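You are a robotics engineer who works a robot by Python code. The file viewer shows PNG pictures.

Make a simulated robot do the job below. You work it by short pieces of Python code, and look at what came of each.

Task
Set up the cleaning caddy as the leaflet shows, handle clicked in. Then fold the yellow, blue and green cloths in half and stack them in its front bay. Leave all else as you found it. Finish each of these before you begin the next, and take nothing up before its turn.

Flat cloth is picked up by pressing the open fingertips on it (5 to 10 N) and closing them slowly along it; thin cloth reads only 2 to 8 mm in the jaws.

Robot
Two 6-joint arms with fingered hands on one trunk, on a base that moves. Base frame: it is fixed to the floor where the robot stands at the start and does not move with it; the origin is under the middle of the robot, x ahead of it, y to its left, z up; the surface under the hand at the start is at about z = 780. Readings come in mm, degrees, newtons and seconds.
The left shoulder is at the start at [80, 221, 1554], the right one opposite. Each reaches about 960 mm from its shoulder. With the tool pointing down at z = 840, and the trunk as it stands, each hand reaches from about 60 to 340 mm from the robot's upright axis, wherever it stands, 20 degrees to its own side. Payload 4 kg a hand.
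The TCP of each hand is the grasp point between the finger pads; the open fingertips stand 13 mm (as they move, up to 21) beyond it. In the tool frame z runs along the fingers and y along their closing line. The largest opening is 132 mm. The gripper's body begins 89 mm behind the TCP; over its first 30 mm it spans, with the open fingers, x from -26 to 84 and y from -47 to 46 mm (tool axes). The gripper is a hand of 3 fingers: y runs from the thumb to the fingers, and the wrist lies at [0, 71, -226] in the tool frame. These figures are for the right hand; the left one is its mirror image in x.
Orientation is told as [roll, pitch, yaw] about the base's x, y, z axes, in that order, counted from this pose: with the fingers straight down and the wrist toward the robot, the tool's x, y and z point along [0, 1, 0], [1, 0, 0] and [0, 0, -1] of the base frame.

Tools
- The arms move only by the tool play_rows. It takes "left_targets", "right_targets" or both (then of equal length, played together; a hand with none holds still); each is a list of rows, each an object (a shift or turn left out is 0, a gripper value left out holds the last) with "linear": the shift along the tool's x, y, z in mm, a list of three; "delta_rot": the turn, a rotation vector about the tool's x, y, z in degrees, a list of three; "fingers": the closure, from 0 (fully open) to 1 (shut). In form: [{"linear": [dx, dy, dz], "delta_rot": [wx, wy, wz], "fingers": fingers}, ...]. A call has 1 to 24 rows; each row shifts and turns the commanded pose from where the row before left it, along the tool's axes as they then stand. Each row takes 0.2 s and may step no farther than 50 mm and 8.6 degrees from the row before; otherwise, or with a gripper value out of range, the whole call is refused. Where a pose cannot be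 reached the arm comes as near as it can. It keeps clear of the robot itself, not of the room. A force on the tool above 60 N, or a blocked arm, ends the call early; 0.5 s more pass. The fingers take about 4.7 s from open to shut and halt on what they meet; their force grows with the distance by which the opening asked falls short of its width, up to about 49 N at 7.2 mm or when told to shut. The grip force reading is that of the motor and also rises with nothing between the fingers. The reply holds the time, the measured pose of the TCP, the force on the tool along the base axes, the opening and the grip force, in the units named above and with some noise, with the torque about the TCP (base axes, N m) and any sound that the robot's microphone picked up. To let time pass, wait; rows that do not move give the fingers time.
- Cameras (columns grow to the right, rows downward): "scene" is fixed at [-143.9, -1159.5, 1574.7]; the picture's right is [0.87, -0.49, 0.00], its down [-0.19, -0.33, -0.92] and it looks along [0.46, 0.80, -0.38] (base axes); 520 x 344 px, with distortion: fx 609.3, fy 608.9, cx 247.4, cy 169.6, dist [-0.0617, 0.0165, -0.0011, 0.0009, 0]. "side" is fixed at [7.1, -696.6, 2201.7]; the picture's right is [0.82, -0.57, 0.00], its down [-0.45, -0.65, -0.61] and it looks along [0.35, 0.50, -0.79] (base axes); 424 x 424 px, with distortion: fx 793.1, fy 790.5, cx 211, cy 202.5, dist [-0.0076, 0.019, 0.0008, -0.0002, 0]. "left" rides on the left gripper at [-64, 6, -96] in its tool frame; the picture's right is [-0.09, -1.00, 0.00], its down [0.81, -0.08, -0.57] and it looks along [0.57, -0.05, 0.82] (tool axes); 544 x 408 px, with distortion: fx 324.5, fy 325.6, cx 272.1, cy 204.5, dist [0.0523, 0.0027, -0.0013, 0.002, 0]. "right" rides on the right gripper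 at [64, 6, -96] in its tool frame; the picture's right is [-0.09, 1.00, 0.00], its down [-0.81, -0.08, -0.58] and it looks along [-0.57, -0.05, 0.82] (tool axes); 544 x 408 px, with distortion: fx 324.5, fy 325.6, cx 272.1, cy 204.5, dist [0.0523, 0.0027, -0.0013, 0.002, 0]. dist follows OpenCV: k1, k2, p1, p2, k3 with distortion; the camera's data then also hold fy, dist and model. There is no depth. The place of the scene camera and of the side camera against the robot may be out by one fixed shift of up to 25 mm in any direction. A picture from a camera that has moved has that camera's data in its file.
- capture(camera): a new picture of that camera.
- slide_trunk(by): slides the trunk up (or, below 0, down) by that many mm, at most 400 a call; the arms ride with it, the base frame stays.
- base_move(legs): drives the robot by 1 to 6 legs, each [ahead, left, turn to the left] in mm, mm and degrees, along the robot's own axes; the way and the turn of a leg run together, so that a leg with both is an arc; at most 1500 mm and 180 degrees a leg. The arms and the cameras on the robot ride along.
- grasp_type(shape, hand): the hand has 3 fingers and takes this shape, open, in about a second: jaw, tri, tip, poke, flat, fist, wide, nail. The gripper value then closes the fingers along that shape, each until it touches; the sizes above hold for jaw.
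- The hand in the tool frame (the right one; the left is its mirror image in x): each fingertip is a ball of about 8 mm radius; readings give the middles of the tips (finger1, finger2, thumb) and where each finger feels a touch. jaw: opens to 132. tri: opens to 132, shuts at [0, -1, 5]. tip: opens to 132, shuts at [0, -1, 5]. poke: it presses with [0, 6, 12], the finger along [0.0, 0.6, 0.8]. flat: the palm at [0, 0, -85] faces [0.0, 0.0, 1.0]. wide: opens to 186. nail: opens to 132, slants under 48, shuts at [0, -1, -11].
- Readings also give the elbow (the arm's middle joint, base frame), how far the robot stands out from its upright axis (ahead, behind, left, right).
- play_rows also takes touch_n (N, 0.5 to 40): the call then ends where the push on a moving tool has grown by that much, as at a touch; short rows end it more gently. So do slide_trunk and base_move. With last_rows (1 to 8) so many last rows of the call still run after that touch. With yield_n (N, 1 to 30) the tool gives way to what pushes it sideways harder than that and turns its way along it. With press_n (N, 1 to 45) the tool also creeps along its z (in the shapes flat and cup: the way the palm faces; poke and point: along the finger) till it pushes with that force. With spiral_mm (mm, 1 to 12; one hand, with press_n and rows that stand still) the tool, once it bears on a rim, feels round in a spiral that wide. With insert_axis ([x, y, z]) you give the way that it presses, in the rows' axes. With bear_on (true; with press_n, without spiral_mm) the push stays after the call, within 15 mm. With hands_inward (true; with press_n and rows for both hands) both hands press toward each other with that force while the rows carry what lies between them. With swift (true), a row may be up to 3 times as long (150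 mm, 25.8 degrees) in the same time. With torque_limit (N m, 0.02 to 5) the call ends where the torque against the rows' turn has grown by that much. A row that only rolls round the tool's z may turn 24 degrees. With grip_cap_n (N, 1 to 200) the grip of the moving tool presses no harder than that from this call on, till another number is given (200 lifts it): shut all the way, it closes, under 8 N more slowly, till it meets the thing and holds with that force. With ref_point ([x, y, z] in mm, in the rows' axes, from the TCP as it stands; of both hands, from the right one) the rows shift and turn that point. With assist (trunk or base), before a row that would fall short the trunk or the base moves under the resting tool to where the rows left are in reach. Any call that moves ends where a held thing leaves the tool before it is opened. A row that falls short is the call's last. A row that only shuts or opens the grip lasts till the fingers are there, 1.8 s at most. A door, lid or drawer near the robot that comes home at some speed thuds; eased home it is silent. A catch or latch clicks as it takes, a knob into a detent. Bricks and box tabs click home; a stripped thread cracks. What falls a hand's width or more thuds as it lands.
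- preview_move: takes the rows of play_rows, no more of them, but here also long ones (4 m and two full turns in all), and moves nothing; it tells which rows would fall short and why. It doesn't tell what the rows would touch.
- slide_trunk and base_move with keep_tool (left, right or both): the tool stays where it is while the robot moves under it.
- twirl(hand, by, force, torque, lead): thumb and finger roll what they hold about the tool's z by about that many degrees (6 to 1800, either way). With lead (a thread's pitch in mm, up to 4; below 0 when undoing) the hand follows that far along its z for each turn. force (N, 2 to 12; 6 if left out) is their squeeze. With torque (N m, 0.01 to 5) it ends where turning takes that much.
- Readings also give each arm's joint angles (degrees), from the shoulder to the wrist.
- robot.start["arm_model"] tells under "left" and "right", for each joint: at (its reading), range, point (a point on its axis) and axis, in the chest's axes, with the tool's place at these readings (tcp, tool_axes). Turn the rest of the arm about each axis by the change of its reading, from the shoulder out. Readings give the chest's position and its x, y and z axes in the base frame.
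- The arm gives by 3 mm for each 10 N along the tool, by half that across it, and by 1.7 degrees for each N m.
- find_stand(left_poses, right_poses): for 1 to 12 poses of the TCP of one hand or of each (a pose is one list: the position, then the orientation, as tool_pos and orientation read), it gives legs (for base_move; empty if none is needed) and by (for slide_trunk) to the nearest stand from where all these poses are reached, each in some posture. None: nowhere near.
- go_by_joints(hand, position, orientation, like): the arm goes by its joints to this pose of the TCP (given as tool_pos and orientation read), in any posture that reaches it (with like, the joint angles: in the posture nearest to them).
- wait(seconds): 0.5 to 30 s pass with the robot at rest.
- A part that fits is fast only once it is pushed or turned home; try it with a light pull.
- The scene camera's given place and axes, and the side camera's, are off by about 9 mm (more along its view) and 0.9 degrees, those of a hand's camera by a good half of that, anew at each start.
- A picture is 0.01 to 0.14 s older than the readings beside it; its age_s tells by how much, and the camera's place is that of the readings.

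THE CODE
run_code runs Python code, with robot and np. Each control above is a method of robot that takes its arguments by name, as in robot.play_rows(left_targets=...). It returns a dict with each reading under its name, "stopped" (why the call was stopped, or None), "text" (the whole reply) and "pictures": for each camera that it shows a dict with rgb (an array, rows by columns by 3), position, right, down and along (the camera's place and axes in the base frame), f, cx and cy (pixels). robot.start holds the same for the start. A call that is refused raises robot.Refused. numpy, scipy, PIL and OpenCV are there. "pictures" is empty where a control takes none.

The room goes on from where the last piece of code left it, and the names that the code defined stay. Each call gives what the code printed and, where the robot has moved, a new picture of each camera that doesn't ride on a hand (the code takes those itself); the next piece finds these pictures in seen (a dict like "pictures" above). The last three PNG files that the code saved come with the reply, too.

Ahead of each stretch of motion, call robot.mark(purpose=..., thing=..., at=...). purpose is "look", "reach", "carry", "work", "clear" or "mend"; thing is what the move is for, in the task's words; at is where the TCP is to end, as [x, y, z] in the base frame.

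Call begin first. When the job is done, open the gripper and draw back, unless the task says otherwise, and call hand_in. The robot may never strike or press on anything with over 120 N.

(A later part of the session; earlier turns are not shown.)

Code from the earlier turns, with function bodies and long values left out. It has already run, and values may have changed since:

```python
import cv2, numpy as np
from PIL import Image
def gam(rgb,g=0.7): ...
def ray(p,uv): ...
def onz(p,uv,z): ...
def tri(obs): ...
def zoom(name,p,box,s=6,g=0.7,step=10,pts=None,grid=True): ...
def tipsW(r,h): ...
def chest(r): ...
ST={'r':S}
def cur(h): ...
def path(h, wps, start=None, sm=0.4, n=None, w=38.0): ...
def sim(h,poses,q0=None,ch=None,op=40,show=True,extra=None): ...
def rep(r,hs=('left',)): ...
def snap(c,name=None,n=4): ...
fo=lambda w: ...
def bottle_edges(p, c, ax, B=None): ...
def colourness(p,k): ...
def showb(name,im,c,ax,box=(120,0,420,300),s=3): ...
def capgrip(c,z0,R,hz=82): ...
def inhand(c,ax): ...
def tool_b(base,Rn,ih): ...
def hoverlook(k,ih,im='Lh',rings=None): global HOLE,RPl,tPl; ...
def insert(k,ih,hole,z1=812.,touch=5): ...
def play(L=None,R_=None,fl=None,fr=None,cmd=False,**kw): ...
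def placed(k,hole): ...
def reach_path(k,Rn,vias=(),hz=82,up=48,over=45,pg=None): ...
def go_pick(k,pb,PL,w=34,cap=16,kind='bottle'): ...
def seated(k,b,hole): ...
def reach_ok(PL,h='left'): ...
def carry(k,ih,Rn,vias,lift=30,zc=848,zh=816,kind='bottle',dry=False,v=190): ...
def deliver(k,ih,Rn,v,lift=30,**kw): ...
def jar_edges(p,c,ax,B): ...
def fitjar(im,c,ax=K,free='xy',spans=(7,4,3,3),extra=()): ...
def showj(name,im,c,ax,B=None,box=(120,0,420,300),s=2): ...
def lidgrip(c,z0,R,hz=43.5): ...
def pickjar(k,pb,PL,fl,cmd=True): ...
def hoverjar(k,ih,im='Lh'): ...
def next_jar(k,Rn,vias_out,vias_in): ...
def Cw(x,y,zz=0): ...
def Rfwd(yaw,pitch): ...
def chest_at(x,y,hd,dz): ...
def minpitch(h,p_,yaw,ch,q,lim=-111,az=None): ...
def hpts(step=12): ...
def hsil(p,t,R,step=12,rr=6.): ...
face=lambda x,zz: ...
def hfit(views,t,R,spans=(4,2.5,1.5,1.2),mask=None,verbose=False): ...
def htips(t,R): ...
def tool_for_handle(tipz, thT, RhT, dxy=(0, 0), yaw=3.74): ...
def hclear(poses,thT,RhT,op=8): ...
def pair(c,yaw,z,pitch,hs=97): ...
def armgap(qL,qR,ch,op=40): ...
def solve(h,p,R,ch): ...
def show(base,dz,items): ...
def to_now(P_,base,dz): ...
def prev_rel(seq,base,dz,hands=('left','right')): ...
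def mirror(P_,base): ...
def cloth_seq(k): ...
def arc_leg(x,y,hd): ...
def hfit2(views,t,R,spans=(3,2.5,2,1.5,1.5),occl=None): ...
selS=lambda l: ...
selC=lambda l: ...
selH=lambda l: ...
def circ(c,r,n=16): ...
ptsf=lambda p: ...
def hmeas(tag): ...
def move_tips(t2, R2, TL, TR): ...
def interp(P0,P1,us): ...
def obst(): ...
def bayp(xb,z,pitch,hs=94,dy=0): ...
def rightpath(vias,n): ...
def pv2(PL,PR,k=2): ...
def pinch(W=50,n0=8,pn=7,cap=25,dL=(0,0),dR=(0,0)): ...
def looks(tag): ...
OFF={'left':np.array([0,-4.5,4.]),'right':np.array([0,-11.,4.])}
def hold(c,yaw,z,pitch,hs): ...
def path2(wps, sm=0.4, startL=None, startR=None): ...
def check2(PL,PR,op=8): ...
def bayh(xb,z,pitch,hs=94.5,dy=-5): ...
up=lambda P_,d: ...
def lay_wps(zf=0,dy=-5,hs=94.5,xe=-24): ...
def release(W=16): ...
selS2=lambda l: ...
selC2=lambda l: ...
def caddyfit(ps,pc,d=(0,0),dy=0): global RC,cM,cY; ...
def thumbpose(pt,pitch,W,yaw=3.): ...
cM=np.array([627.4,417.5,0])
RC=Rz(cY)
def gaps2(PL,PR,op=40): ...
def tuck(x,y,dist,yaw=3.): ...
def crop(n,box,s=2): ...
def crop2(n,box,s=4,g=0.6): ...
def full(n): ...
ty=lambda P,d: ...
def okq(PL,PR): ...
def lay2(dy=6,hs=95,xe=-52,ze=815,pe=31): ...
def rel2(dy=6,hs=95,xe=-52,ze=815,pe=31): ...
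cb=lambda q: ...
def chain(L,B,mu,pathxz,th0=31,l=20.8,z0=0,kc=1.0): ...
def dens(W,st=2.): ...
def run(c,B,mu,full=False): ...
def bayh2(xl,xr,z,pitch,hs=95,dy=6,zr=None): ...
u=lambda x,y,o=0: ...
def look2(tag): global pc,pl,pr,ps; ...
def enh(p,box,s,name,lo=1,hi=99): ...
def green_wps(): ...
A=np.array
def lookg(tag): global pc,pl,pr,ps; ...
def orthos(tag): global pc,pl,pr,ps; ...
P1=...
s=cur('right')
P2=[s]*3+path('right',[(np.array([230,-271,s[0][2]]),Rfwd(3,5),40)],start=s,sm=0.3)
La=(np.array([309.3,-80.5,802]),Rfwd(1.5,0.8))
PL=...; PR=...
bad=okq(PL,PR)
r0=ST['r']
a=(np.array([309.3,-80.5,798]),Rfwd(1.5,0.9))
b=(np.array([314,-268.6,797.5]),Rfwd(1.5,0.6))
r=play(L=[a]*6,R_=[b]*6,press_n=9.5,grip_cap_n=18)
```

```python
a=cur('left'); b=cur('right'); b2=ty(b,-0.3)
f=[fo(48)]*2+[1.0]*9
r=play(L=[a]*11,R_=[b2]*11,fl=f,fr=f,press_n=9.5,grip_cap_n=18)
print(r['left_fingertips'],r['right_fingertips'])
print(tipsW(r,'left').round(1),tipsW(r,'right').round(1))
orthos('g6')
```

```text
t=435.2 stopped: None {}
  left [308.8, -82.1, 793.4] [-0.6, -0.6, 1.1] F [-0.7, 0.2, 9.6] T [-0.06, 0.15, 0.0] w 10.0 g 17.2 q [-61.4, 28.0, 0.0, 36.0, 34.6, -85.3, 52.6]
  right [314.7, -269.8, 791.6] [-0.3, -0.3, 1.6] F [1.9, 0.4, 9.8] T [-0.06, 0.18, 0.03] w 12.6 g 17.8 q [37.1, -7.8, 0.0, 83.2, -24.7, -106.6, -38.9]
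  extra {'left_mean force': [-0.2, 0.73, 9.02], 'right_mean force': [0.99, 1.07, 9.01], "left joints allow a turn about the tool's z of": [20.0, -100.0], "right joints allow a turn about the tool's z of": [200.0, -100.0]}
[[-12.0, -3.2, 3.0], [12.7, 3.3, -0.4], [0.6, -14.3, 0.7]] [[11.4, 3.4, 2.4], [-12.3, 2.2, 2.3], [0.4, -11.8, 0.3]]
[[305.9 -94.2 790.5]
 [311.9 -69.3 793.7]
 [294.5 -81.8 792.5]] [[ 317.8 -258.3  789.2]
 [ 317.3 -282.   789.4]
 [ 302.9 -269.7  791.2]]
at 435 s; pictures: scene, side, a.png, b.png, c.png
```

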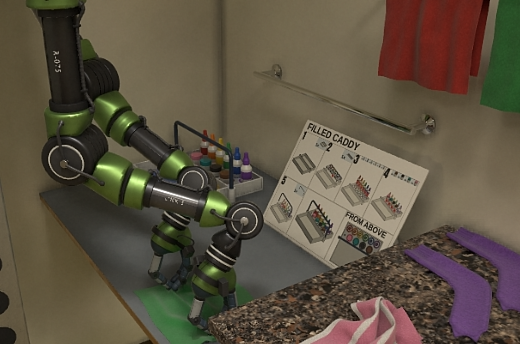

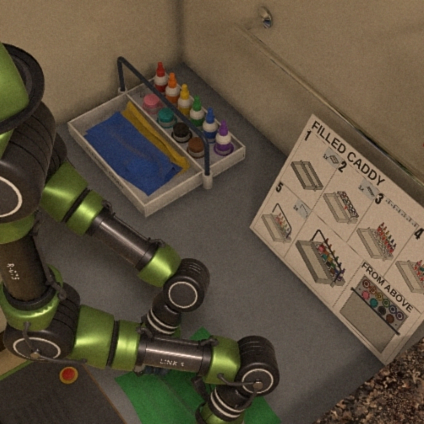

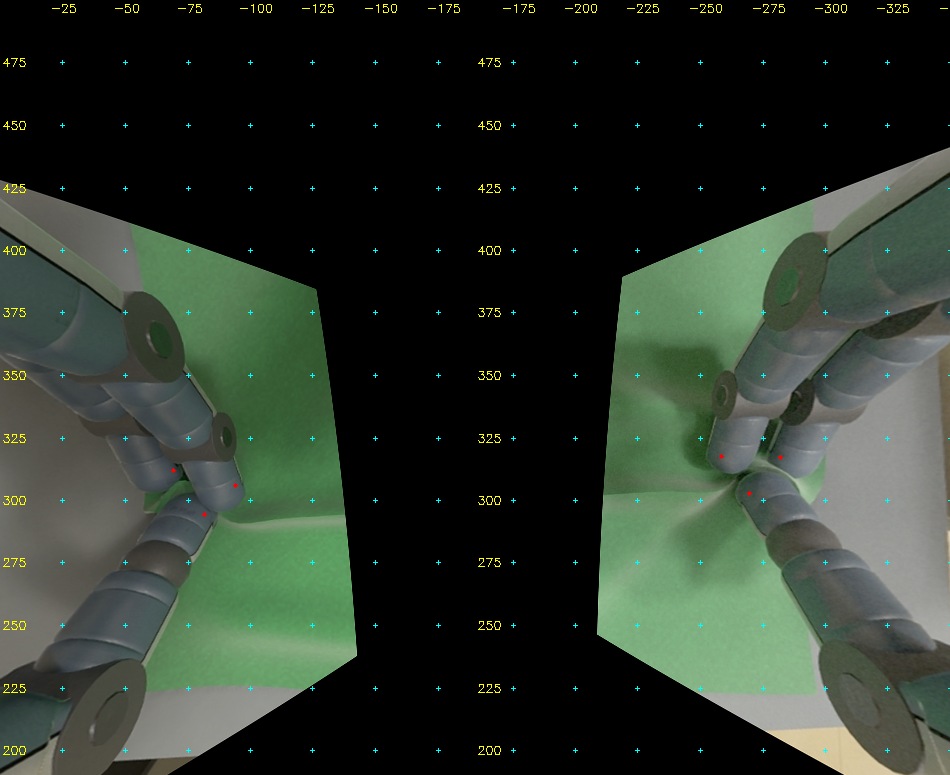

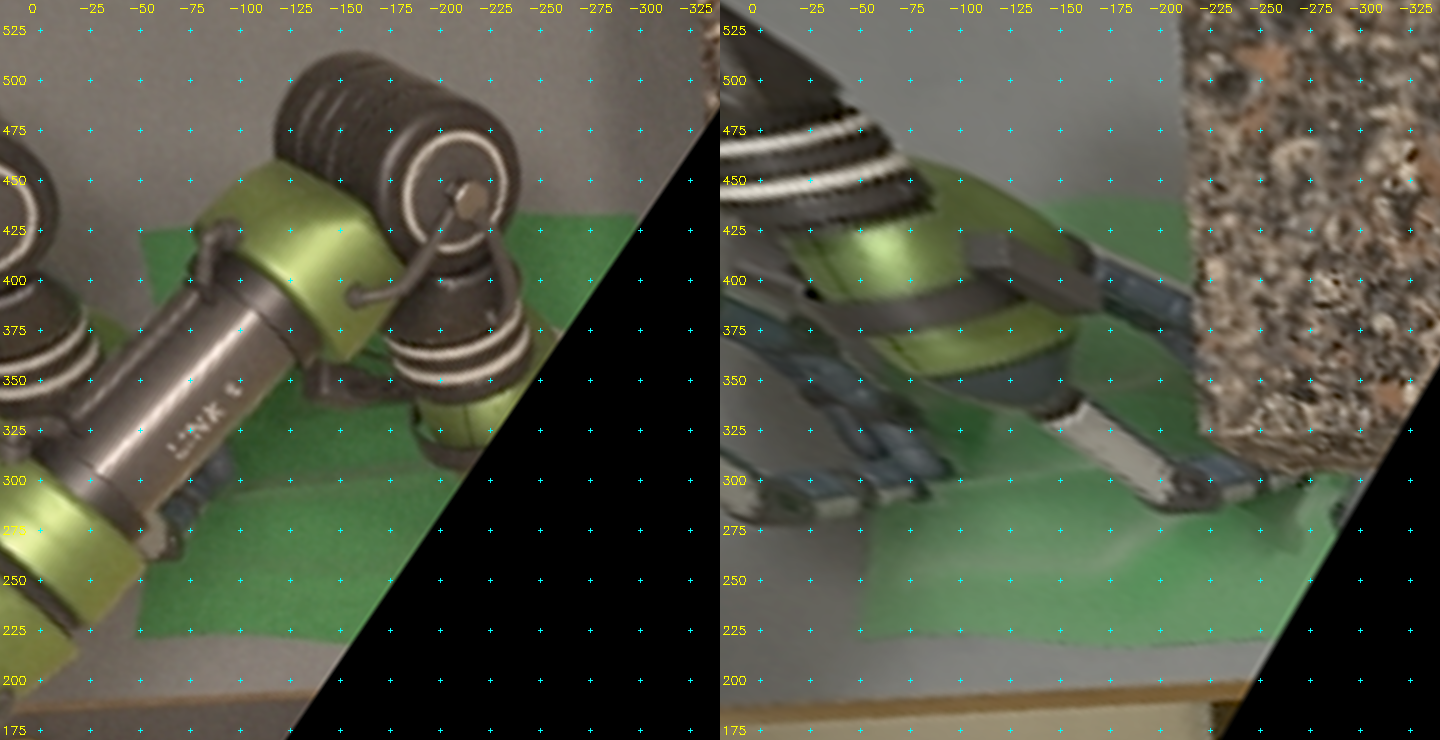

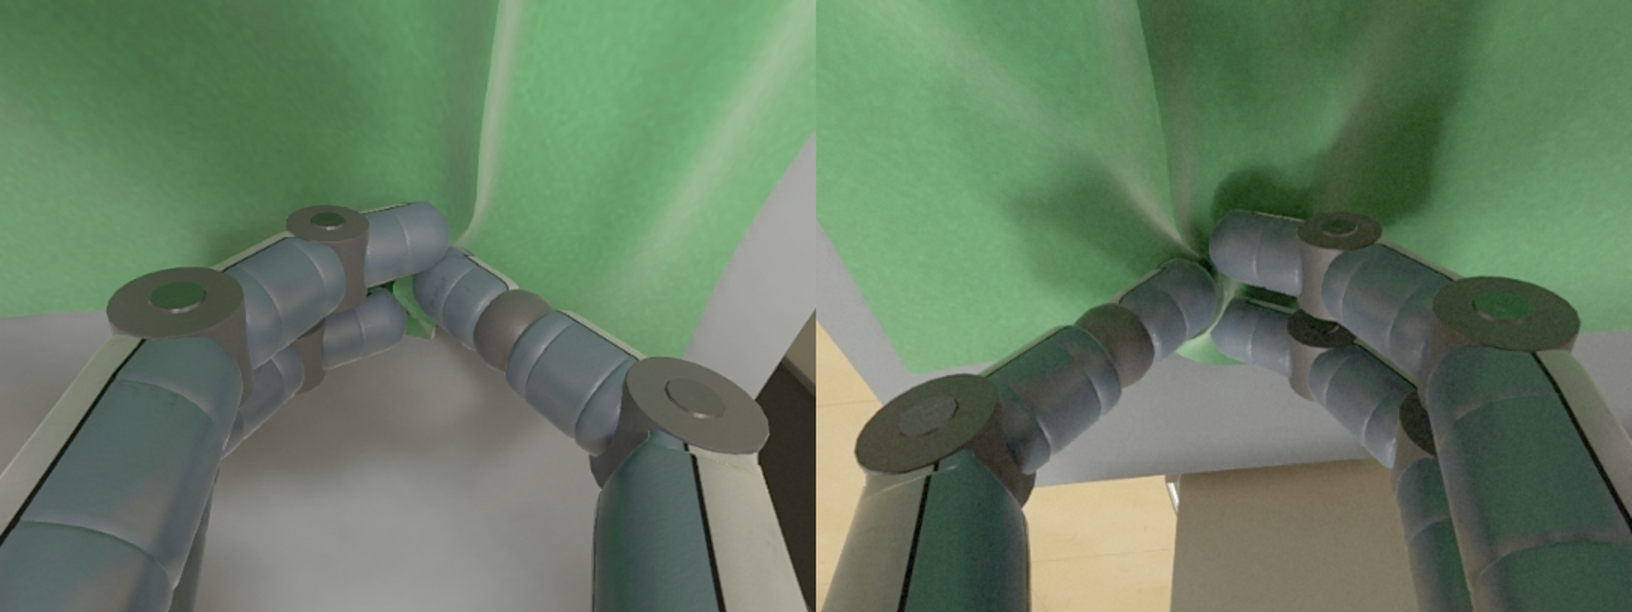

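```python
OFF['left']=np.array([0,-7,2.]); OFF['right']=np.array([0,-4.5,2.])
for (x1,z1,p1,x2,z2,p2) in [(330,870,12,360,930,24),(335,870,12,375,930,22),(340,865,11,385,928,22)]:
    wps=[(hold((308,-175),1.4,822,4,94.3),55),(hold((x1,-168),1.5,z1,p1,94.6),85),(hold((x2,-120),2,z2,p2,95),130),(hold((395,80),2.5,942,27.5,95.5),210),(hold((402,290),2.8,949,28.5,95),210),(bayh(-205,962,31,95,5),150)]
    PL,PR=path2(wps,sm=0.45); print(x1,x2,len(PL),okq(PL,PR)); sim('left',PL,op=8,extra=obst()); sim('right',PR,op=8,extra=obst()); print(min(gaps2(PL,PR,op=8)))
```

```text
330 360 26 ["right hand would fall short: row 6, 7, 8, 9, 10, 11, 12, 13 (row 6: the arm would meet the robot's body; short by 22.0 mm and 1.0 degrees; no clear po"]
left 26 rows; ik err 0.1 end [  32.  -16.  120.   -5. -113.  -30.] min [ -63.  -24.   37.   -5. -113.  -30.] max [ 32.  27. 125.  34. -86.  67.] 
    [(33, 'lwall', 'wrist', 25), (92, 'table', 'palm', 0), (130, 'front', 'fing', 20), (132, 'sides', 'fing', 16)]
right 26 rows; ik err 0.3 end [ -59.   13.   89.    8. -107.   58.] min [ -59.  -25.   84.  -25. -112.  -43.] max [  38.   13.  124.    9. -107.   58.] 
    [(36, 'counter', 'palm', 0), (91, 'table', 'palm', 0), (130, 'front', 'fing', 22), (131, 'sides', 'fing', 21)]
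10
335 375 26 []
left 26 rows; ik err 0.1 end [  32.  -16.  120.   -5. -113.  -30.] min [ -62.  -24.   37.   -5. -113.  -30.] max [ 32.  27. 125.  34. -86.  66.] 
    [(33, 'lwall', 'wrist', 25), (92, 'table', 'palm', 0), (130, 'front', 'fing', 20), (132, 'sides', 'fing', 16)]
right 26 rows; ik err 0.3 end [ -59.   13.   89.    8. -107.   58.] min [ -59.  -24.   84.  -25. -115.  -43.] max [  38.   13.  123.    9. -107.   58.] 
    [(36, 'counter', 'palm', 0), (91, 'table', 'palm', 0), (130, 'front', 'fing', 22), (131, 'sides', 'fing', 21)]
10
340 385 26 []
left 26 rows; ik err 0.1 end [  32.  -16.  120.   -5. -113.  -30.] min [ -62.  -24.   37.   -5. -113.  -30.] max [ 32.  27. 125.  34. -86.  64.] 
    [(33, 'lwall', 'wrist', 25), (92, 'table', 'palm', 0), (130, 'front', 'fing', 20), (132, 'sides', 'fing', 16)]
right 26 rows; ik err 0.3 end [ -59.   13.   89.    8. -107.   58.] min [ -59.  -23.   84.  -25. -115.  -42.] max [  38.   13.  123.    9. -107.   58.] 
    [(36, 'counter', 'palm', 0), (91, 'table', 'palm', 0), (130, 'front', 'fing', 22), (131, 'sides', 'fing', 21)]
10
at 435 s; pictures: scene, side
```

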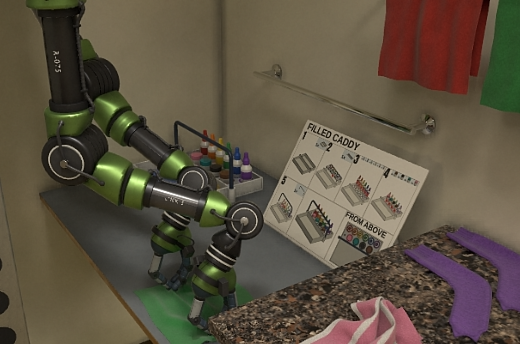

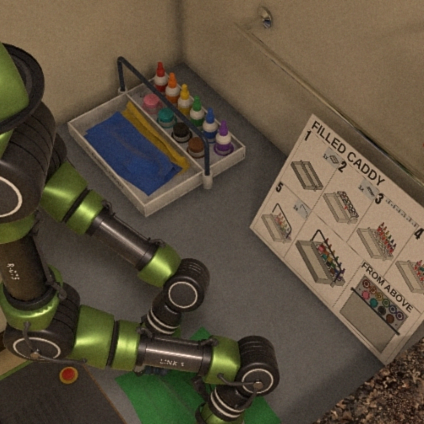

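```python
e=bayh(-205,962,31,95,5)
robot.mark(purpose='carry',thing='green cloth',at=e[0][0].round(0).tolist())
wps=[(hold((308,-175),1.4,822,4,94.3),50),(hold((335,-168),1.5,870,12.5,94.6),85),(hold((372,-130),2,920,21.5,95),120)]
PL,PR=path2(wps,sm=0.35); bad=okq(PL,PR); print(len(PL),bad)
if not bad:
    r=play(L=PL,R_=PR)
    print(r['left_fingertips'],r['right_fingertips'])
    pl=snap('left','Lg7',2); pr=snap('right','Rg7',2); pc=snap('scene','sceneg7',3)
    Image.fromarray(np.hstack([gam(pl['rgb'],0.55),gam(pr['rgb'],0.55)])).save('a.png'); zoom('b.png',pc,(130,190,300,344),s=6,g=0.6)
```

```text
12 []
t=438.7 stopped: None {}
  left [374.3, -33.6, 922.0] [0.5, -21.9, 1.9] F [-0.5, -1.1, -0.6] T [0.04, -0.07, -0.06] w 5.4 g 17.7 q [-61.2, 10.8, 0.0, 85.8, 16.5, -104.7, 66.3]
  right [378.1, -224.6, 920.6] [0.3, -21.6, 1.9] F [-0.2, 0.8, -0.4] T [-0.02, -0.02, -0.01] w 7.3 g 18.1 q [33.1, -17.9, 0.0, 115.6, -11.1, -112.5, -37.9]
  extra {"left joints allow a turn about the tool's z of": [20.0, -100.0], "right joints allow a turn about the tool's z of": [0.0, -30.0]}
[[-12.2, -5.4, 3.3], [11.7, 2.8, 1.5], [0.8, -9.5, 0.6]] [[11.9, 1.8, 2.2], [-12.6, 0.9, 2.8], [0.0, -10.2, 0.8]]
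at 439 s; pictures: scene, side, a.png, b.png
```

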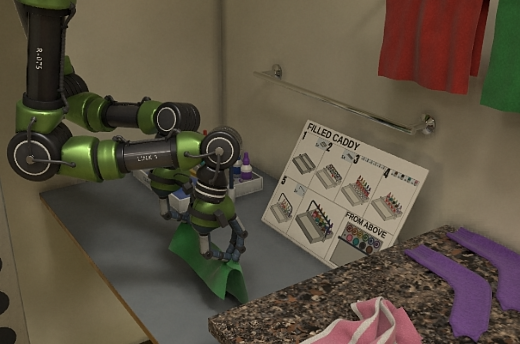

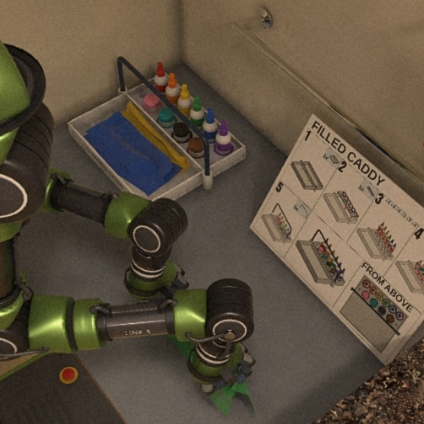

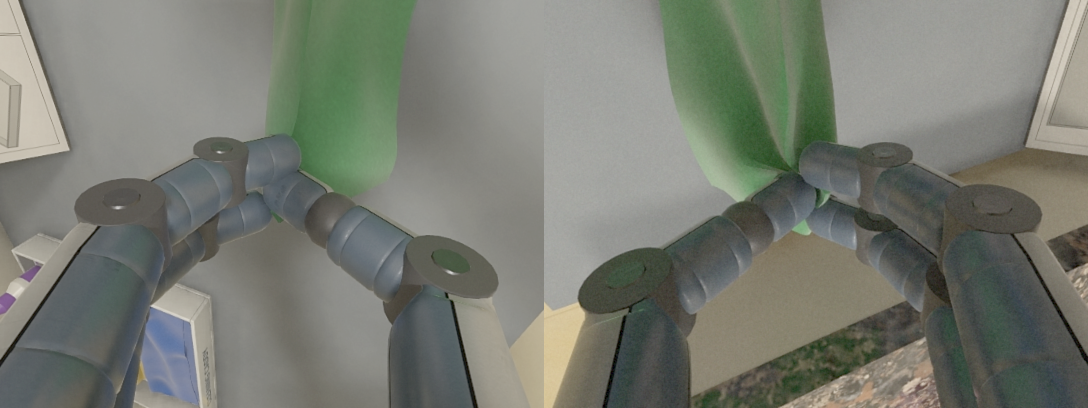

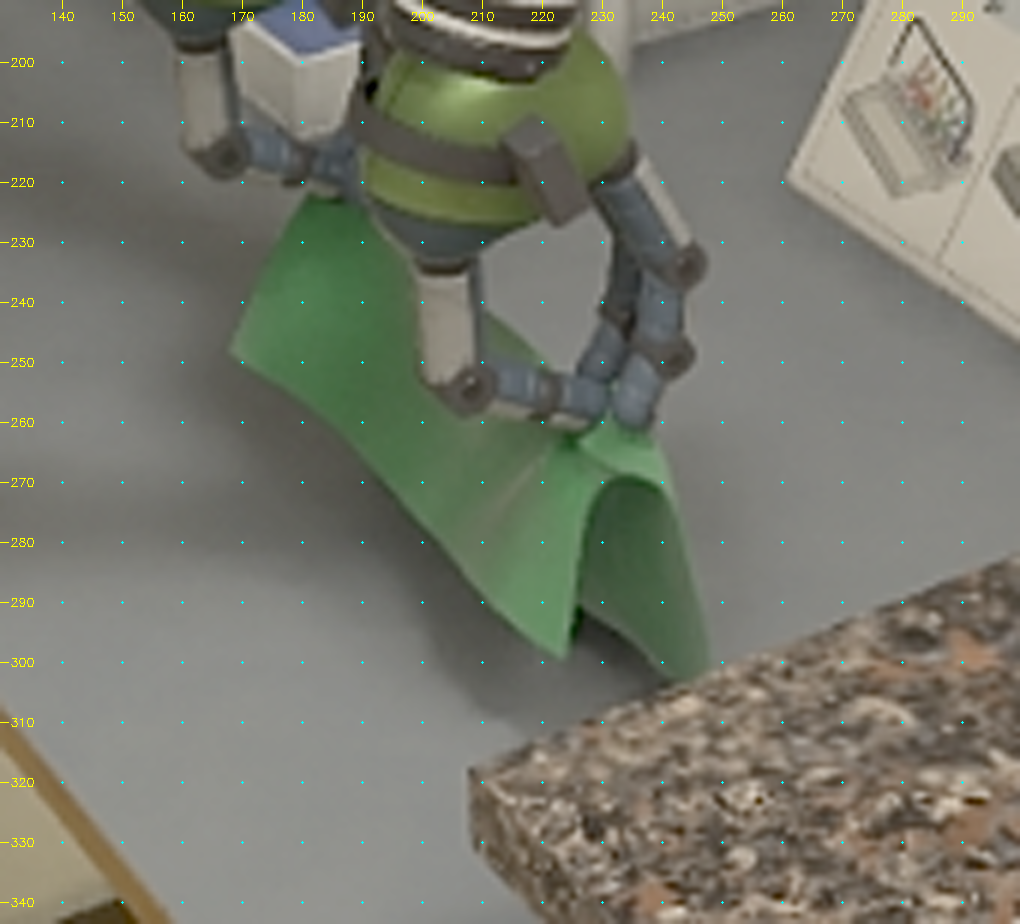

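```python
OFF['left']=np.array([0,-4.5,2.])
wps=[(hold((385,-80),2.2,932,24,95),130),(hold((397,80),2.5,942,27.5,95.3),200),(hold((402,290),2.8,949,28.5,95),200),(bayh(-205,962,31,95,5),140)]
PL,PR=path2(wps,sm=0.5); bad=okq(PL,PR); print(len(PL),bad)
if not bad:
    r=play(L=PL,R_=PR)
    print(r['left_fingertips'],r['right_fingertips'])
    pl=snap('left','Lg8',3); pr=snap('right','Rg8',3); pc=snap('scene','sceneg8',4); ps=snap('side','sideg8',4)
    Image.fromarray(np.hstack([gam(pl['rgb'],0.55),gam(pr['rgb'],0.55)])).resize((1632,612),Image.BICUBIC).save('a.png'); zoom('b.png',pc,(105,120,205,215),s=10); zoom('c.png',ps,(60,115,160,215),s=10)
```

```text
19 []
t=444.4 stopped: None {}
  left [419.8, 506.0, 964.5] [-0.2, -30.7, 3.5] F [-0.3, -0.1, -0.8] T [-0.06, -0.06, -0.1] w 5.4 g 17.6 q [31.7, -16.9, 0.0, 121.2, -4.6, -112.3, -29.9]
  right [429.8, 317.4, 964.8] [-0.2, -31.0, 3.2] F [-0.3, 0.6, 0.3] T [-0.05, 0.0, -0.01] w 7.3 g 17.8 q [-59.1, 12.4, 0.0, 89.8, 7.7, -107.3, 58.1]
  extra {"left joints allow a turn about the tool's z of": [40.0, -10.0], "right joints allow a turn about the tool's z of": [110.0, -20.0]}
[[-12.2, -5.4, 3.3], [11.7, 2.8, 1.5], [0.8, -9.5, 0.6]] [[11.9, 1.8, 2.2], [-11.9, 0.8, 4.2], [0.0, -10.2, 0.8]]
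at 445 s; pictures: scene, side, a.png, b.png, c.png
```

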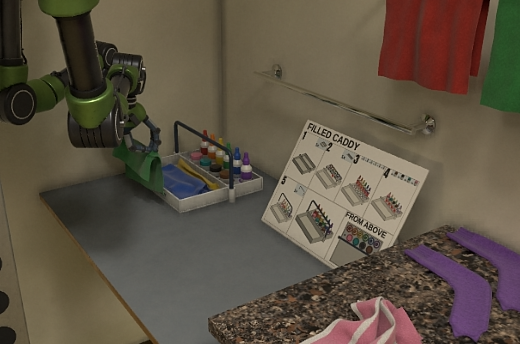

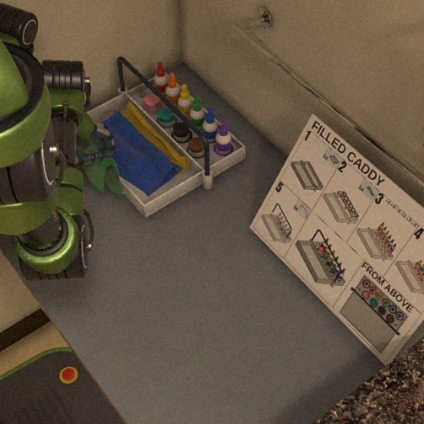

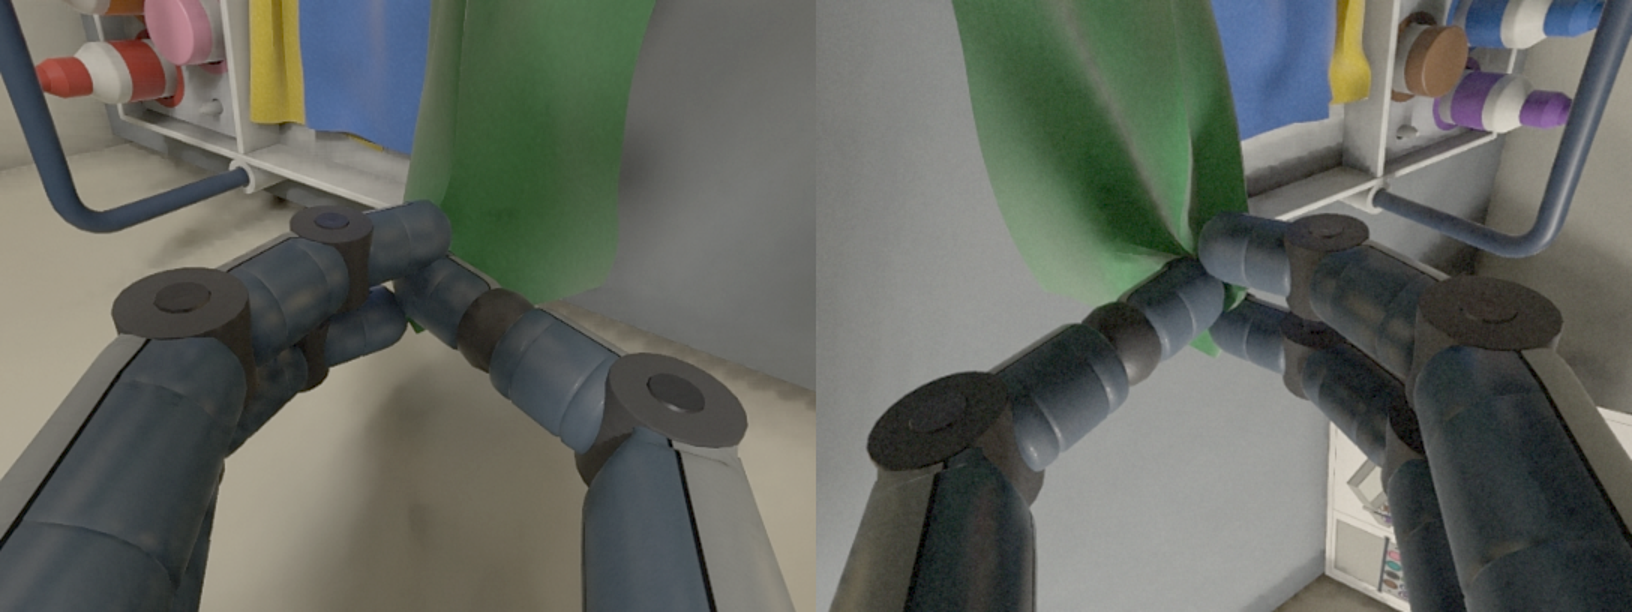

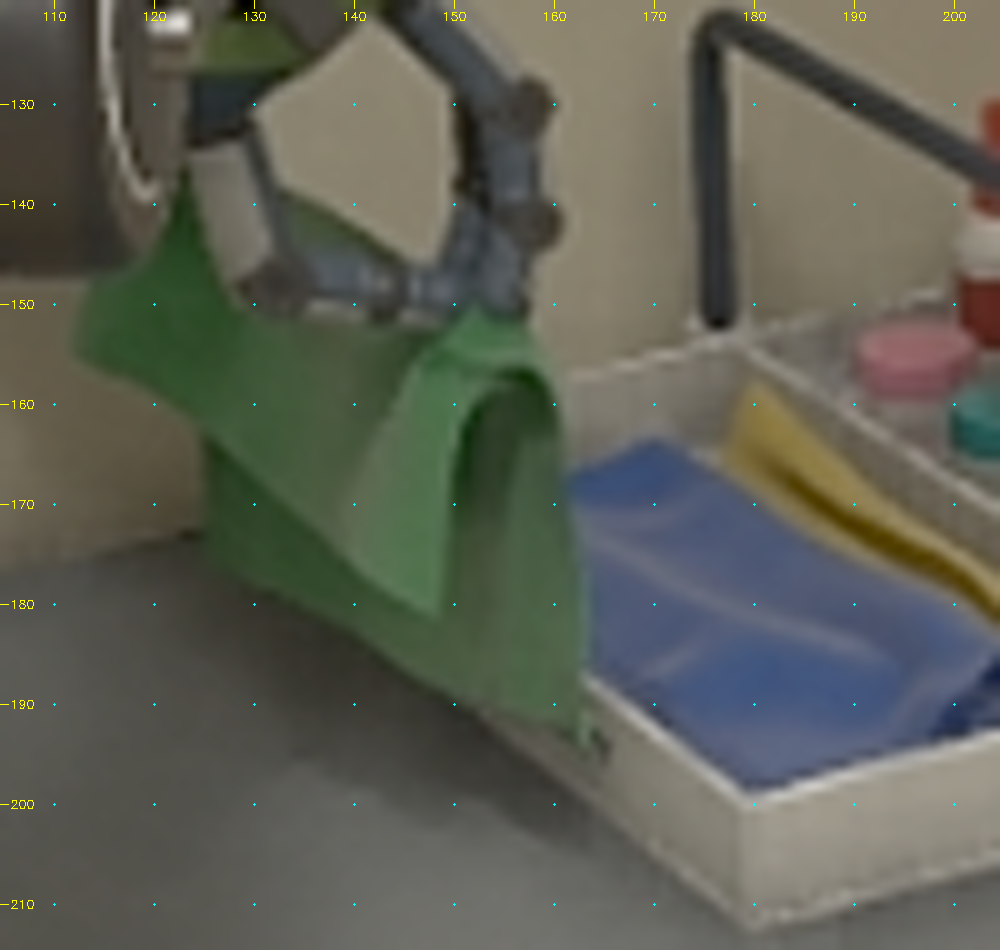

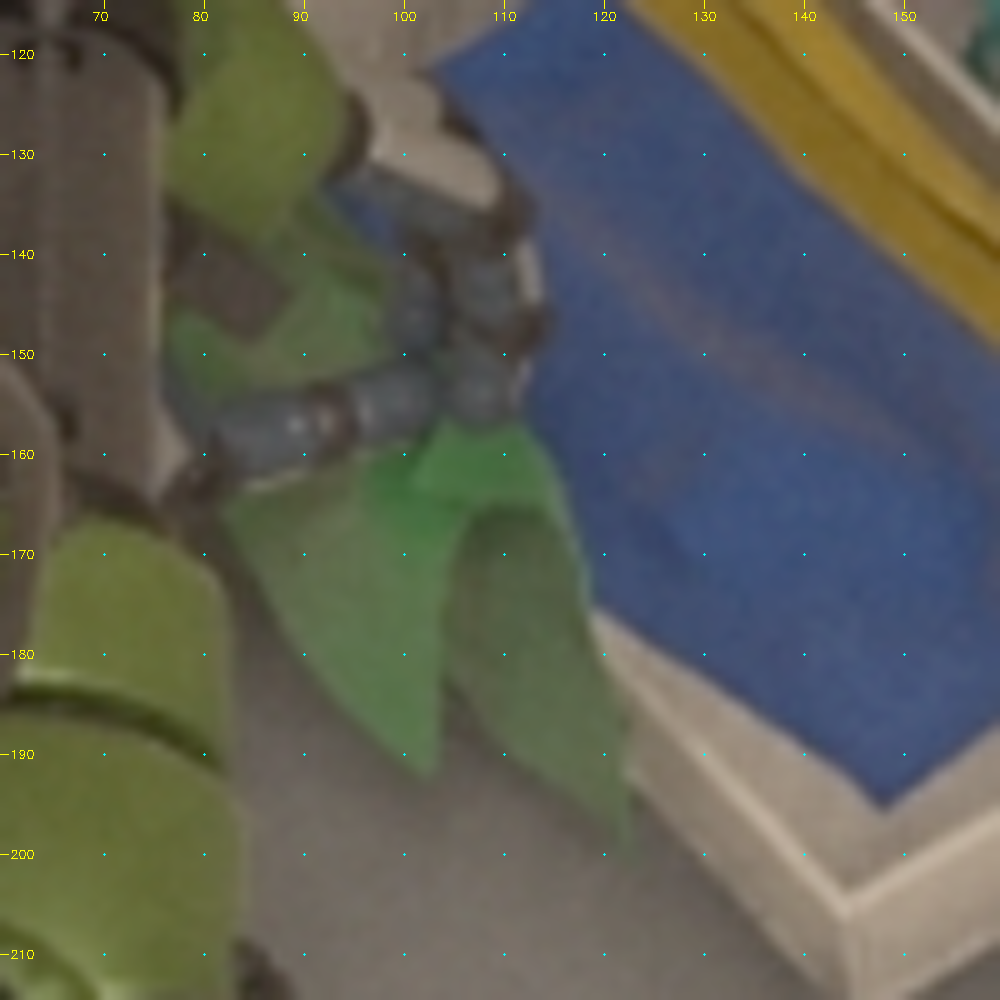

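```python
for nm,a_,b_ in [('farR',(163,194.8),(122.5,200)),('nearR',(148.3,181),(103,192.5))]:
    X,e=tri([(pc,A(a_)),(ps,A(b_))]); print(nm,cb(X),e)
X,e=tri([(pc,A([112,155.])),(pl,u(603,286))]); print('nearL',cb(X),e)
X,e=tri([(pr,u(1045,290,816)),(pc,A([148.3,181])),(ps,A([103,192.5]))]); print('nearR3',cb(X),e)
for z in(880,890):
    print(z,[cb(onz(pl,u(*q),z)) for q in[(618,250),(625,120),(657,0)]],[cb(onz(pr,u(*q,816),z)) for q in[(1020,255),(985,170),(952,0)]])
def ony(p,uv,yb):
    d=ray(p,A(uv,float))[0]; o=p['position']; n_=RC@[0,1,0]; t=(yb-(o-cM)@n_)/(d@n_); return cb(o+t*d)
print('farL',ony(pc,(125,176),125))
```

```text
farR [-196. -126.  833.] [0.09, 0.11]
nearR [-234. -119.  882.] [0.05, 0.06]
nearL [-242.  128.  879.] [0.41, 2.32]
nearR3 [-234. -118.  881.] [0.36, 0.1, 0.18]
880 [array([-244.,  114.,  880.]), array([-231.,   73.,  880.]), array([-229.,   44.,  880.])] [array([-237., -102.,  880.]), array([-238.,  -72.,  880.]), array([-230.,  -29.,  880.])]
890 [array([-244.,  109.,  890.]), array([-233.,   71.,  890.]), array([-230.,   43.,  890.])] [array([-238.,  -97.,  890.]), array([-238.,  -69.,  890.]), array([-231.,  -29.,  890.])]
farL [-207.  125.  801.]
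at 445 s; pictures: none, as the robot has not moved
```

```python
DT=-55
def step1(): return [(bayh(-150,900,34,95,5),80),(bayh(-100,889,33,95,5),70),(bayh(-68,882,33,95,5),50)]
sL=(cur('left')[0]+[0,0,DT],cur('left')[1]); sR=(cur('right')[0]+[0,0,DT],cur('right')[1])
PL,PR=path2(step1(),sm=0.35,startL=sL,startR=sR); bad=okq(up(PL,DT),up(PR,DT)); print(len(PL),bad)
ch=chest(ST['r']); chL=(ch[0]+[0,0,DT],ch[1])
for h,P_ in(('left',PL),('right',PR)): sim(h,P_,ch=chL,op=8,extra=obst())
# the later end poses must be in reach from that trunk height too
E_=[bayh(-52,826,30,95,5),bayh(-30,836,30,95,5)]
print(okq(up(PL+[e_[0] for e_ in E_],DT),up(PR+[e_[1] for e_ in E_],DT)))
```

```text
13 []
left 13 rows; ik err 0.3 end [  23.    1.   99.   -2. -107.  -20.] min [  23.  -16.   99.   -4. -112.  -30.] max [  31.    1.  120.   -2. -107.  -20.] 
    [(30, 'handle', 'fing', 12), (31, 'lwall', 'wrist', 7), (60, 'front', 'fing', 6), (66, 'sides', 'fing', 12)]
right 13 rows; ik err 0.3 end [-47.  27.  64.   5. -96.  45.] min [ -58.   13.   64.    5. -107.   45.] max [-47.  27.  88.   7. -96.  57.] 
    [(30, 'handle', 'fing', 12), (60, 'front', 'fing', 6), (73, 'rear', 'fing', 12), (74, 'sides', 'fing', 11)]
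[]
at 445 s; pictures: scene, side
```

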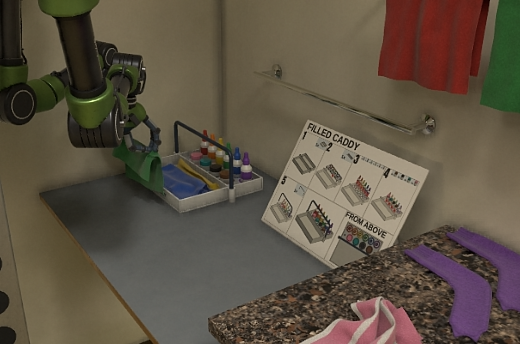

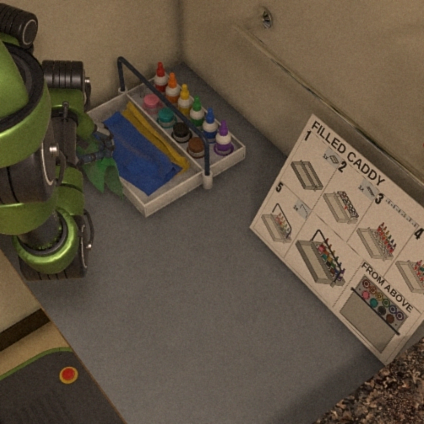

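```python
def step1(): return [(bayh(-150,902,34,95,5),80),(bayh(-100,897,33.5,95,5),70),(bayh(-64,894,33.5,95,5),50)]
e=bayh(-55,826,30,95,5)
robot.mark(purpose='carry',thing='green cloth',at=e[0][0].round(0).tolist())
r=rep(robot.slide_trunk(by=DT),('left','right'))
PL,PR=path2(step1(),sm=0.35); print(len(PL))
if not r['stopped'] and check2(PL,PR):
    robot.mark(purpose='work',thing='green cloth',at=PL[-1][0].round(0).tolist())
    r=play(L=PL,R_=PR)
look2('g9')
```

```text
t=445.8 stopped: None {}
  left [419.3, 506.4, 909.6] [-0.1, -30.8, 3.5] F [0.0, -0.3, -0.3] T [-0.04, 0.03, -0.06] w 5.4 g 17.8 q [31.9, -17.0, 0.0, 121.3, -4.7, -112.3, -30.0]
  right [429.6, 317.4, 910.4] [-0.2, -31.0, 3.2] F [-0.3, 0.7, 0.5] T [-0.05, 0.02, -0.02] w 7.3 g 17.8 q [-59.1, 12.4, 0.0, 90.0, 7.7, -107.4, 58.1]
13
left 13 rows; ik err 0.3 end [  23.    2.  101.   -2. -109.  -20.] min [  23.  -16.  101.   -4. -112.  -30.] max [  31.    2.  120.   -2. -109.  -20.] 
    [(27, 'handle', 'fing', 12), (31, 'lwall', 'wrist', 7), (64, 'front', 'fing', 3), (75, 'sides', 'fing', 11)]
right 13 rows; ik err 0.3 end [-47.  27.  66.   5. -98.  45.] min [ -58.   13.   66.    5. -107.   45.] max [-47.  27.  89.   7. -98.  57.] 
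    [(27, 'handle', 'fing', 12), (64, 'front', 'fing', 3), (79, 'rear', 'fing', 12), (82, 'sides', 'fing', 10)]
preview: ['every row is in reach']
t=449.7 stopped: None {}
  left [560.6, 512.6, 897.6] [-0.2, -33.7, 3.2] F [-0.3, -0.4, -0.8] T [-0.02, -0.06, -0.07] w 5.4 g 18.2 q [22.4, 0.8, 0.0, 101.8, -2.1, -108.5, -20.0]
  right [571.2, 323.9, 896.9] [0.1, -33.4, 3.0] F [-0.3, 0.8, -0.3] T [-0.07, -0.03, -0.04] w 7.3 g 18.0 q [-47.4, 26.1, 0.0, 67.4, 4.6, -98.0, 44.9]
  extra {"left joints allow a turn about the tool's z of": [140.0, -190.0], "right joints allow a turn about the tool's z of": [120.0, -230.0]}
at 450 s; pictures: scene, side, a.png, b.png, c.png
```

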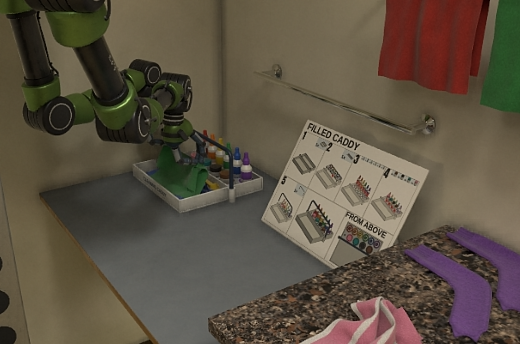

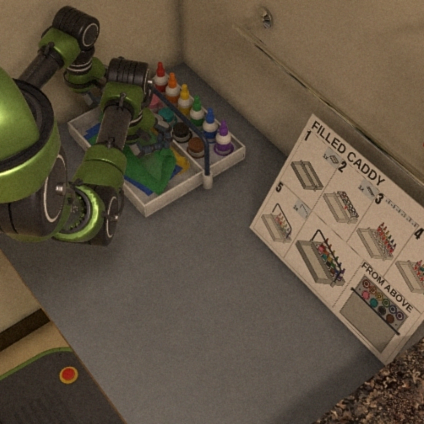

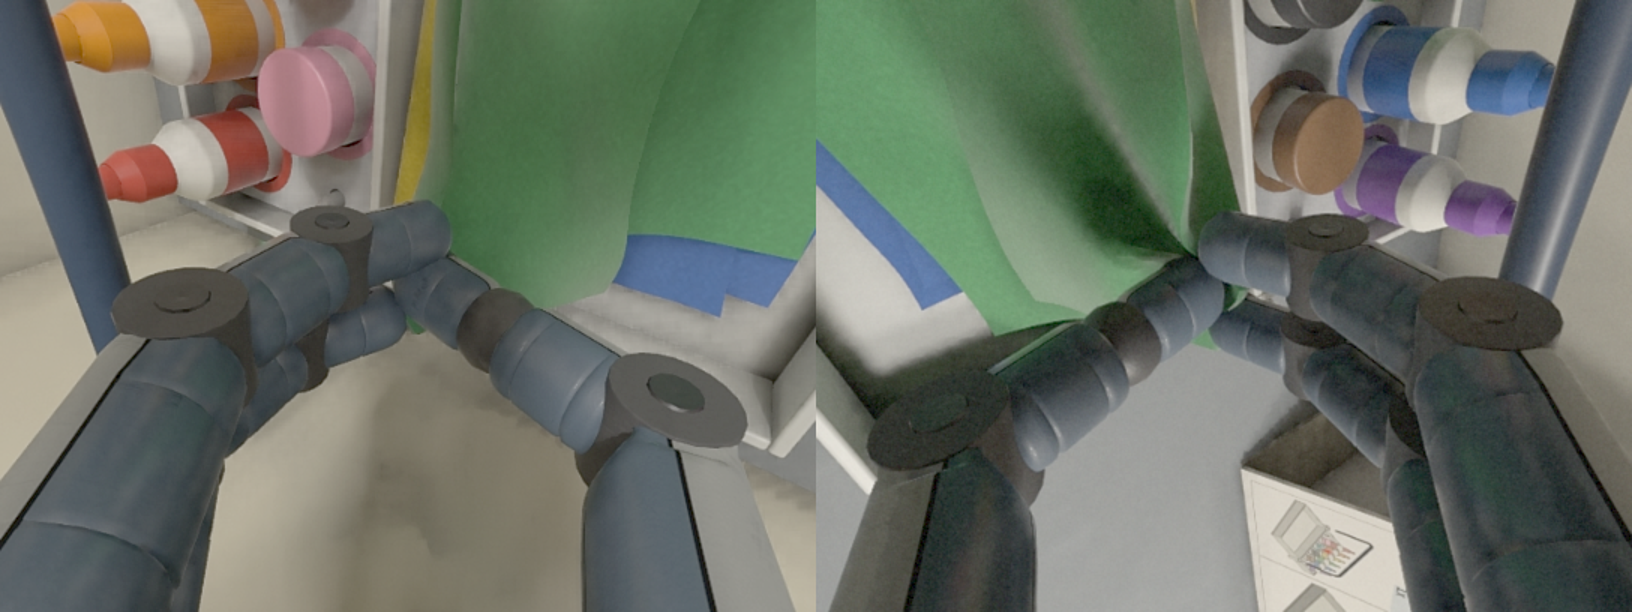

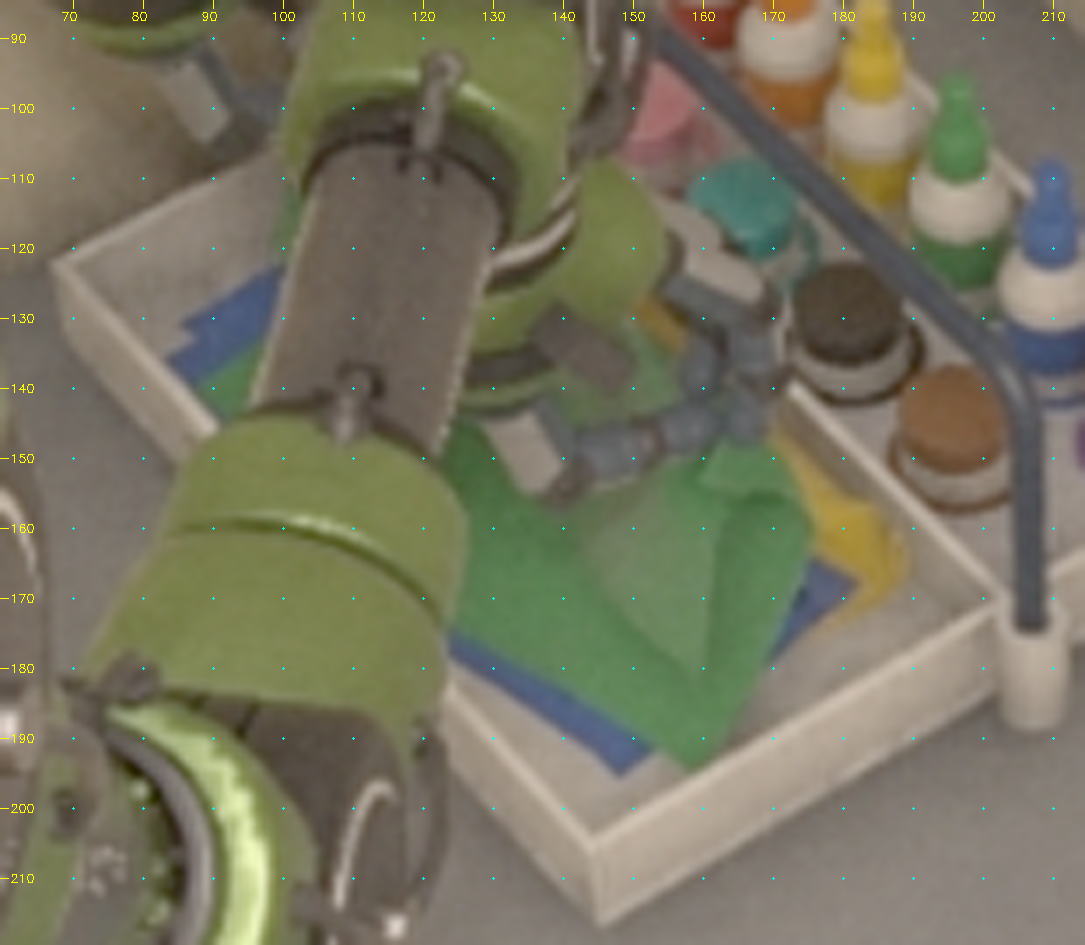

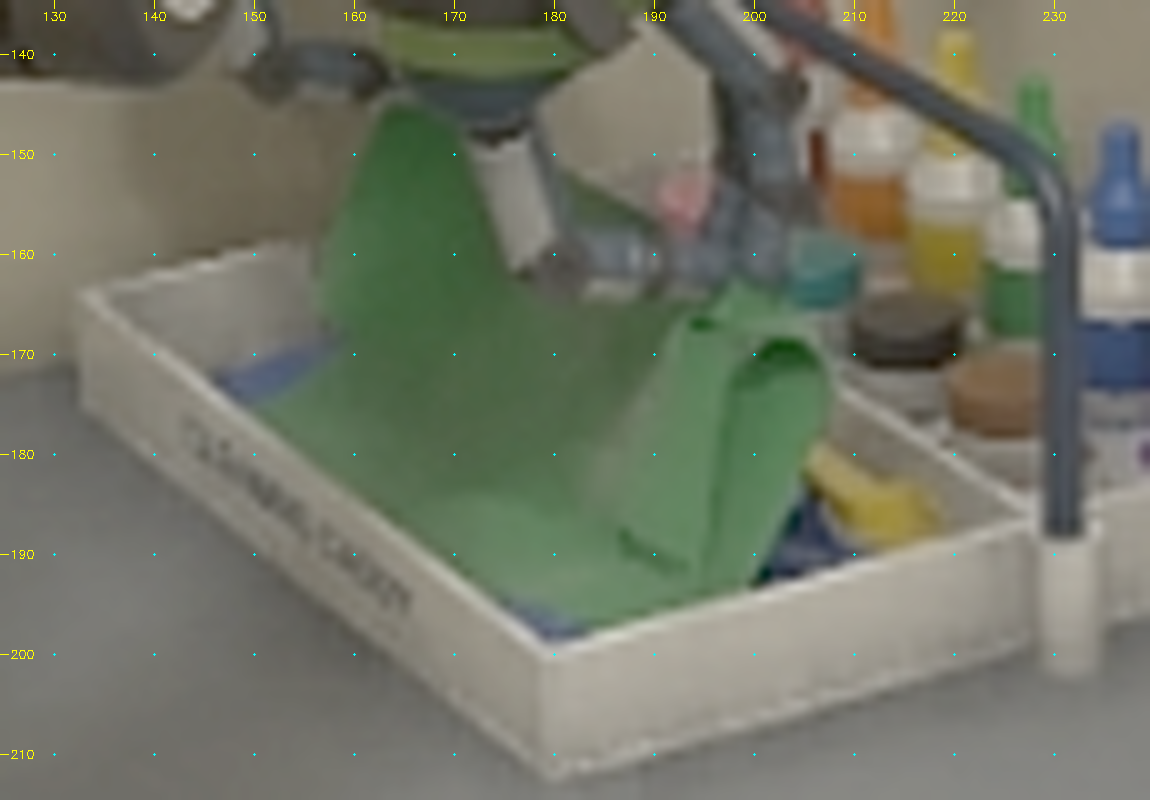

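```python
print('far L',[cb(onz(pl,u(*q),793)) for q in[(797,260),(815,230)]],cb(onz(ps,A([87.5,139.5]),793)))
print('far R',[cb(onz(pr,u(*q,816),793)) for q in[(996,335),(960,285),(818,140)]],cb(onz(ps,A([158.7,194.7]),788)),cb(onz(ps,A([124,175.]),795)))
for z in(810,818):
    print(z,'near L',[cb(onz(pl,u(*q),z)) for q in[(608,288),(627,235),(650,120),(700,0)]],'near R',[cb(onz(pr,u(*q,816),z)) for q in[(1040,300),(1000,235),(965,120),(905,10)]])
X,e=tri([(pl,u(608,288)),(pc,A([157.5,167.5]))]); print(cb(X),e)
X,e=tri([(pr,u(1040,300,816)),(ps,A([161,184.]))]); print(cb(X),e)
```

```text
far L [array([-146.,  106.,  793.]), array([-146.,   96.,  793.])] [-147.  105.  793.]
far R [array([-110., -140.,  793.]), array([-113., -114.,  793.]), array([-129.,  -59.,  793.])] [-107. -132.  788.] [-140.  -41.  795.]
810 near L [array([-100.,  128.,  810.]), array([-99., 107., 810.]), array([-93.,  72., 810.]), array([-93.,  42., 810.])] near R [array([ -91., -122.,  810.]), array([-96., -94., 810.]), array([-92., -58., 810.]), array([-96., -31., 810.])]
818 near L [array([-100.,  124.,  818.]), array([-99., 104., 818.]), array([-94.,  70., 818.]), array([-94.,  42., 818.])] near R [array([ -92., -118.,  818.]), array([-96., -91., 818.]), array([-93., -56., 818.]), array([-96., -31., 818.])]
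[-96. 130. 803.] [6.65, 1.14]
[ -92. -123.  807.] [2.28, 0.53]
at 450 s; pictures: none, as the robot has not moved
```

```python
def bayh2(xl,xr,z,pitch,hs=95,dy=5,zr=None):
    return bayh(xl,z,pitch,hs,dy)[0],bayh(xr,z if zr is None else zr,pitch,hs,dy)[1]
wps=[(bayh2(-100,-88,892,33.5,95,3),50),(bayh2(-107,-92,885,33,95,2),30)]
PL,PR=path2(wps,sm=0.3); print(len(PL),gaps2(PL,PR,op=8))
if check2(PL,PR):
    robot.mark(purpose='work',thing='green cloth',at=PL[-1][0].round(0).tolist())
    r=play(L=PL,R_=PR)
look2('g10')
```

```text
7 [11, 12, 12, 13, 13, 14, 14]
left 7 rows; ik err 0.1 end [  24.   -5.  106.   -3. -108.  -22.] min [  23.   -5.  101.   -3. -109.  -22.] max [  24.    1.  106.   -2. -108.  -20.] 
    [(30, 'handle', 'fing', 0), (31, 'lwall', 'wrist', 0), (56, 'front', 'fing', 6), (70, 'sides', 'fing', 6)]
right 7 rows; ik err 0.1 end [-49.  23.  70.   5. -98.  47.] min [-49.  23.  66.   5. -99.  45.] max [-47.  26.  71.   5. -98.  47.] 
    [(29, 'handle', 'fing', 0), (61, 'front', 'fing', 6), (73, 'sides', 'fing', 6), (79, 'rear', 'fing', 0)]
preview: ['every row is in reach']
t=451.9 stopped: None {}
  left [518.0, 509.0, 889.6] [0.3, -32.8, 2.9] F [0.5, -0.4, -1.0] T [-0.03, 0.05, -0.08] w 5.4 g 18.4 q [24.1, -5.0, 0.0, 106.9, -3.0, -108.4, -21.9]
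  right [544.0, 320.2, 889.6] [0.1, -33.4, 3.0] F [-0.5, 1.1, 0.6] T [-0.08, 0.01, -0.01] w 7.3 g 17.8 q [-49.3, 22.4, 0.0, 71.9, 4.8, -98.6, 46.9]
  extra {"left joints allow a turn about the tool's z of": [140.0, -190.0], "right joints allow a turn about the tool's z of": [120.0, -230.0]}
at 452 s; pictures: scene, side, a.png, b.png, c.png
```

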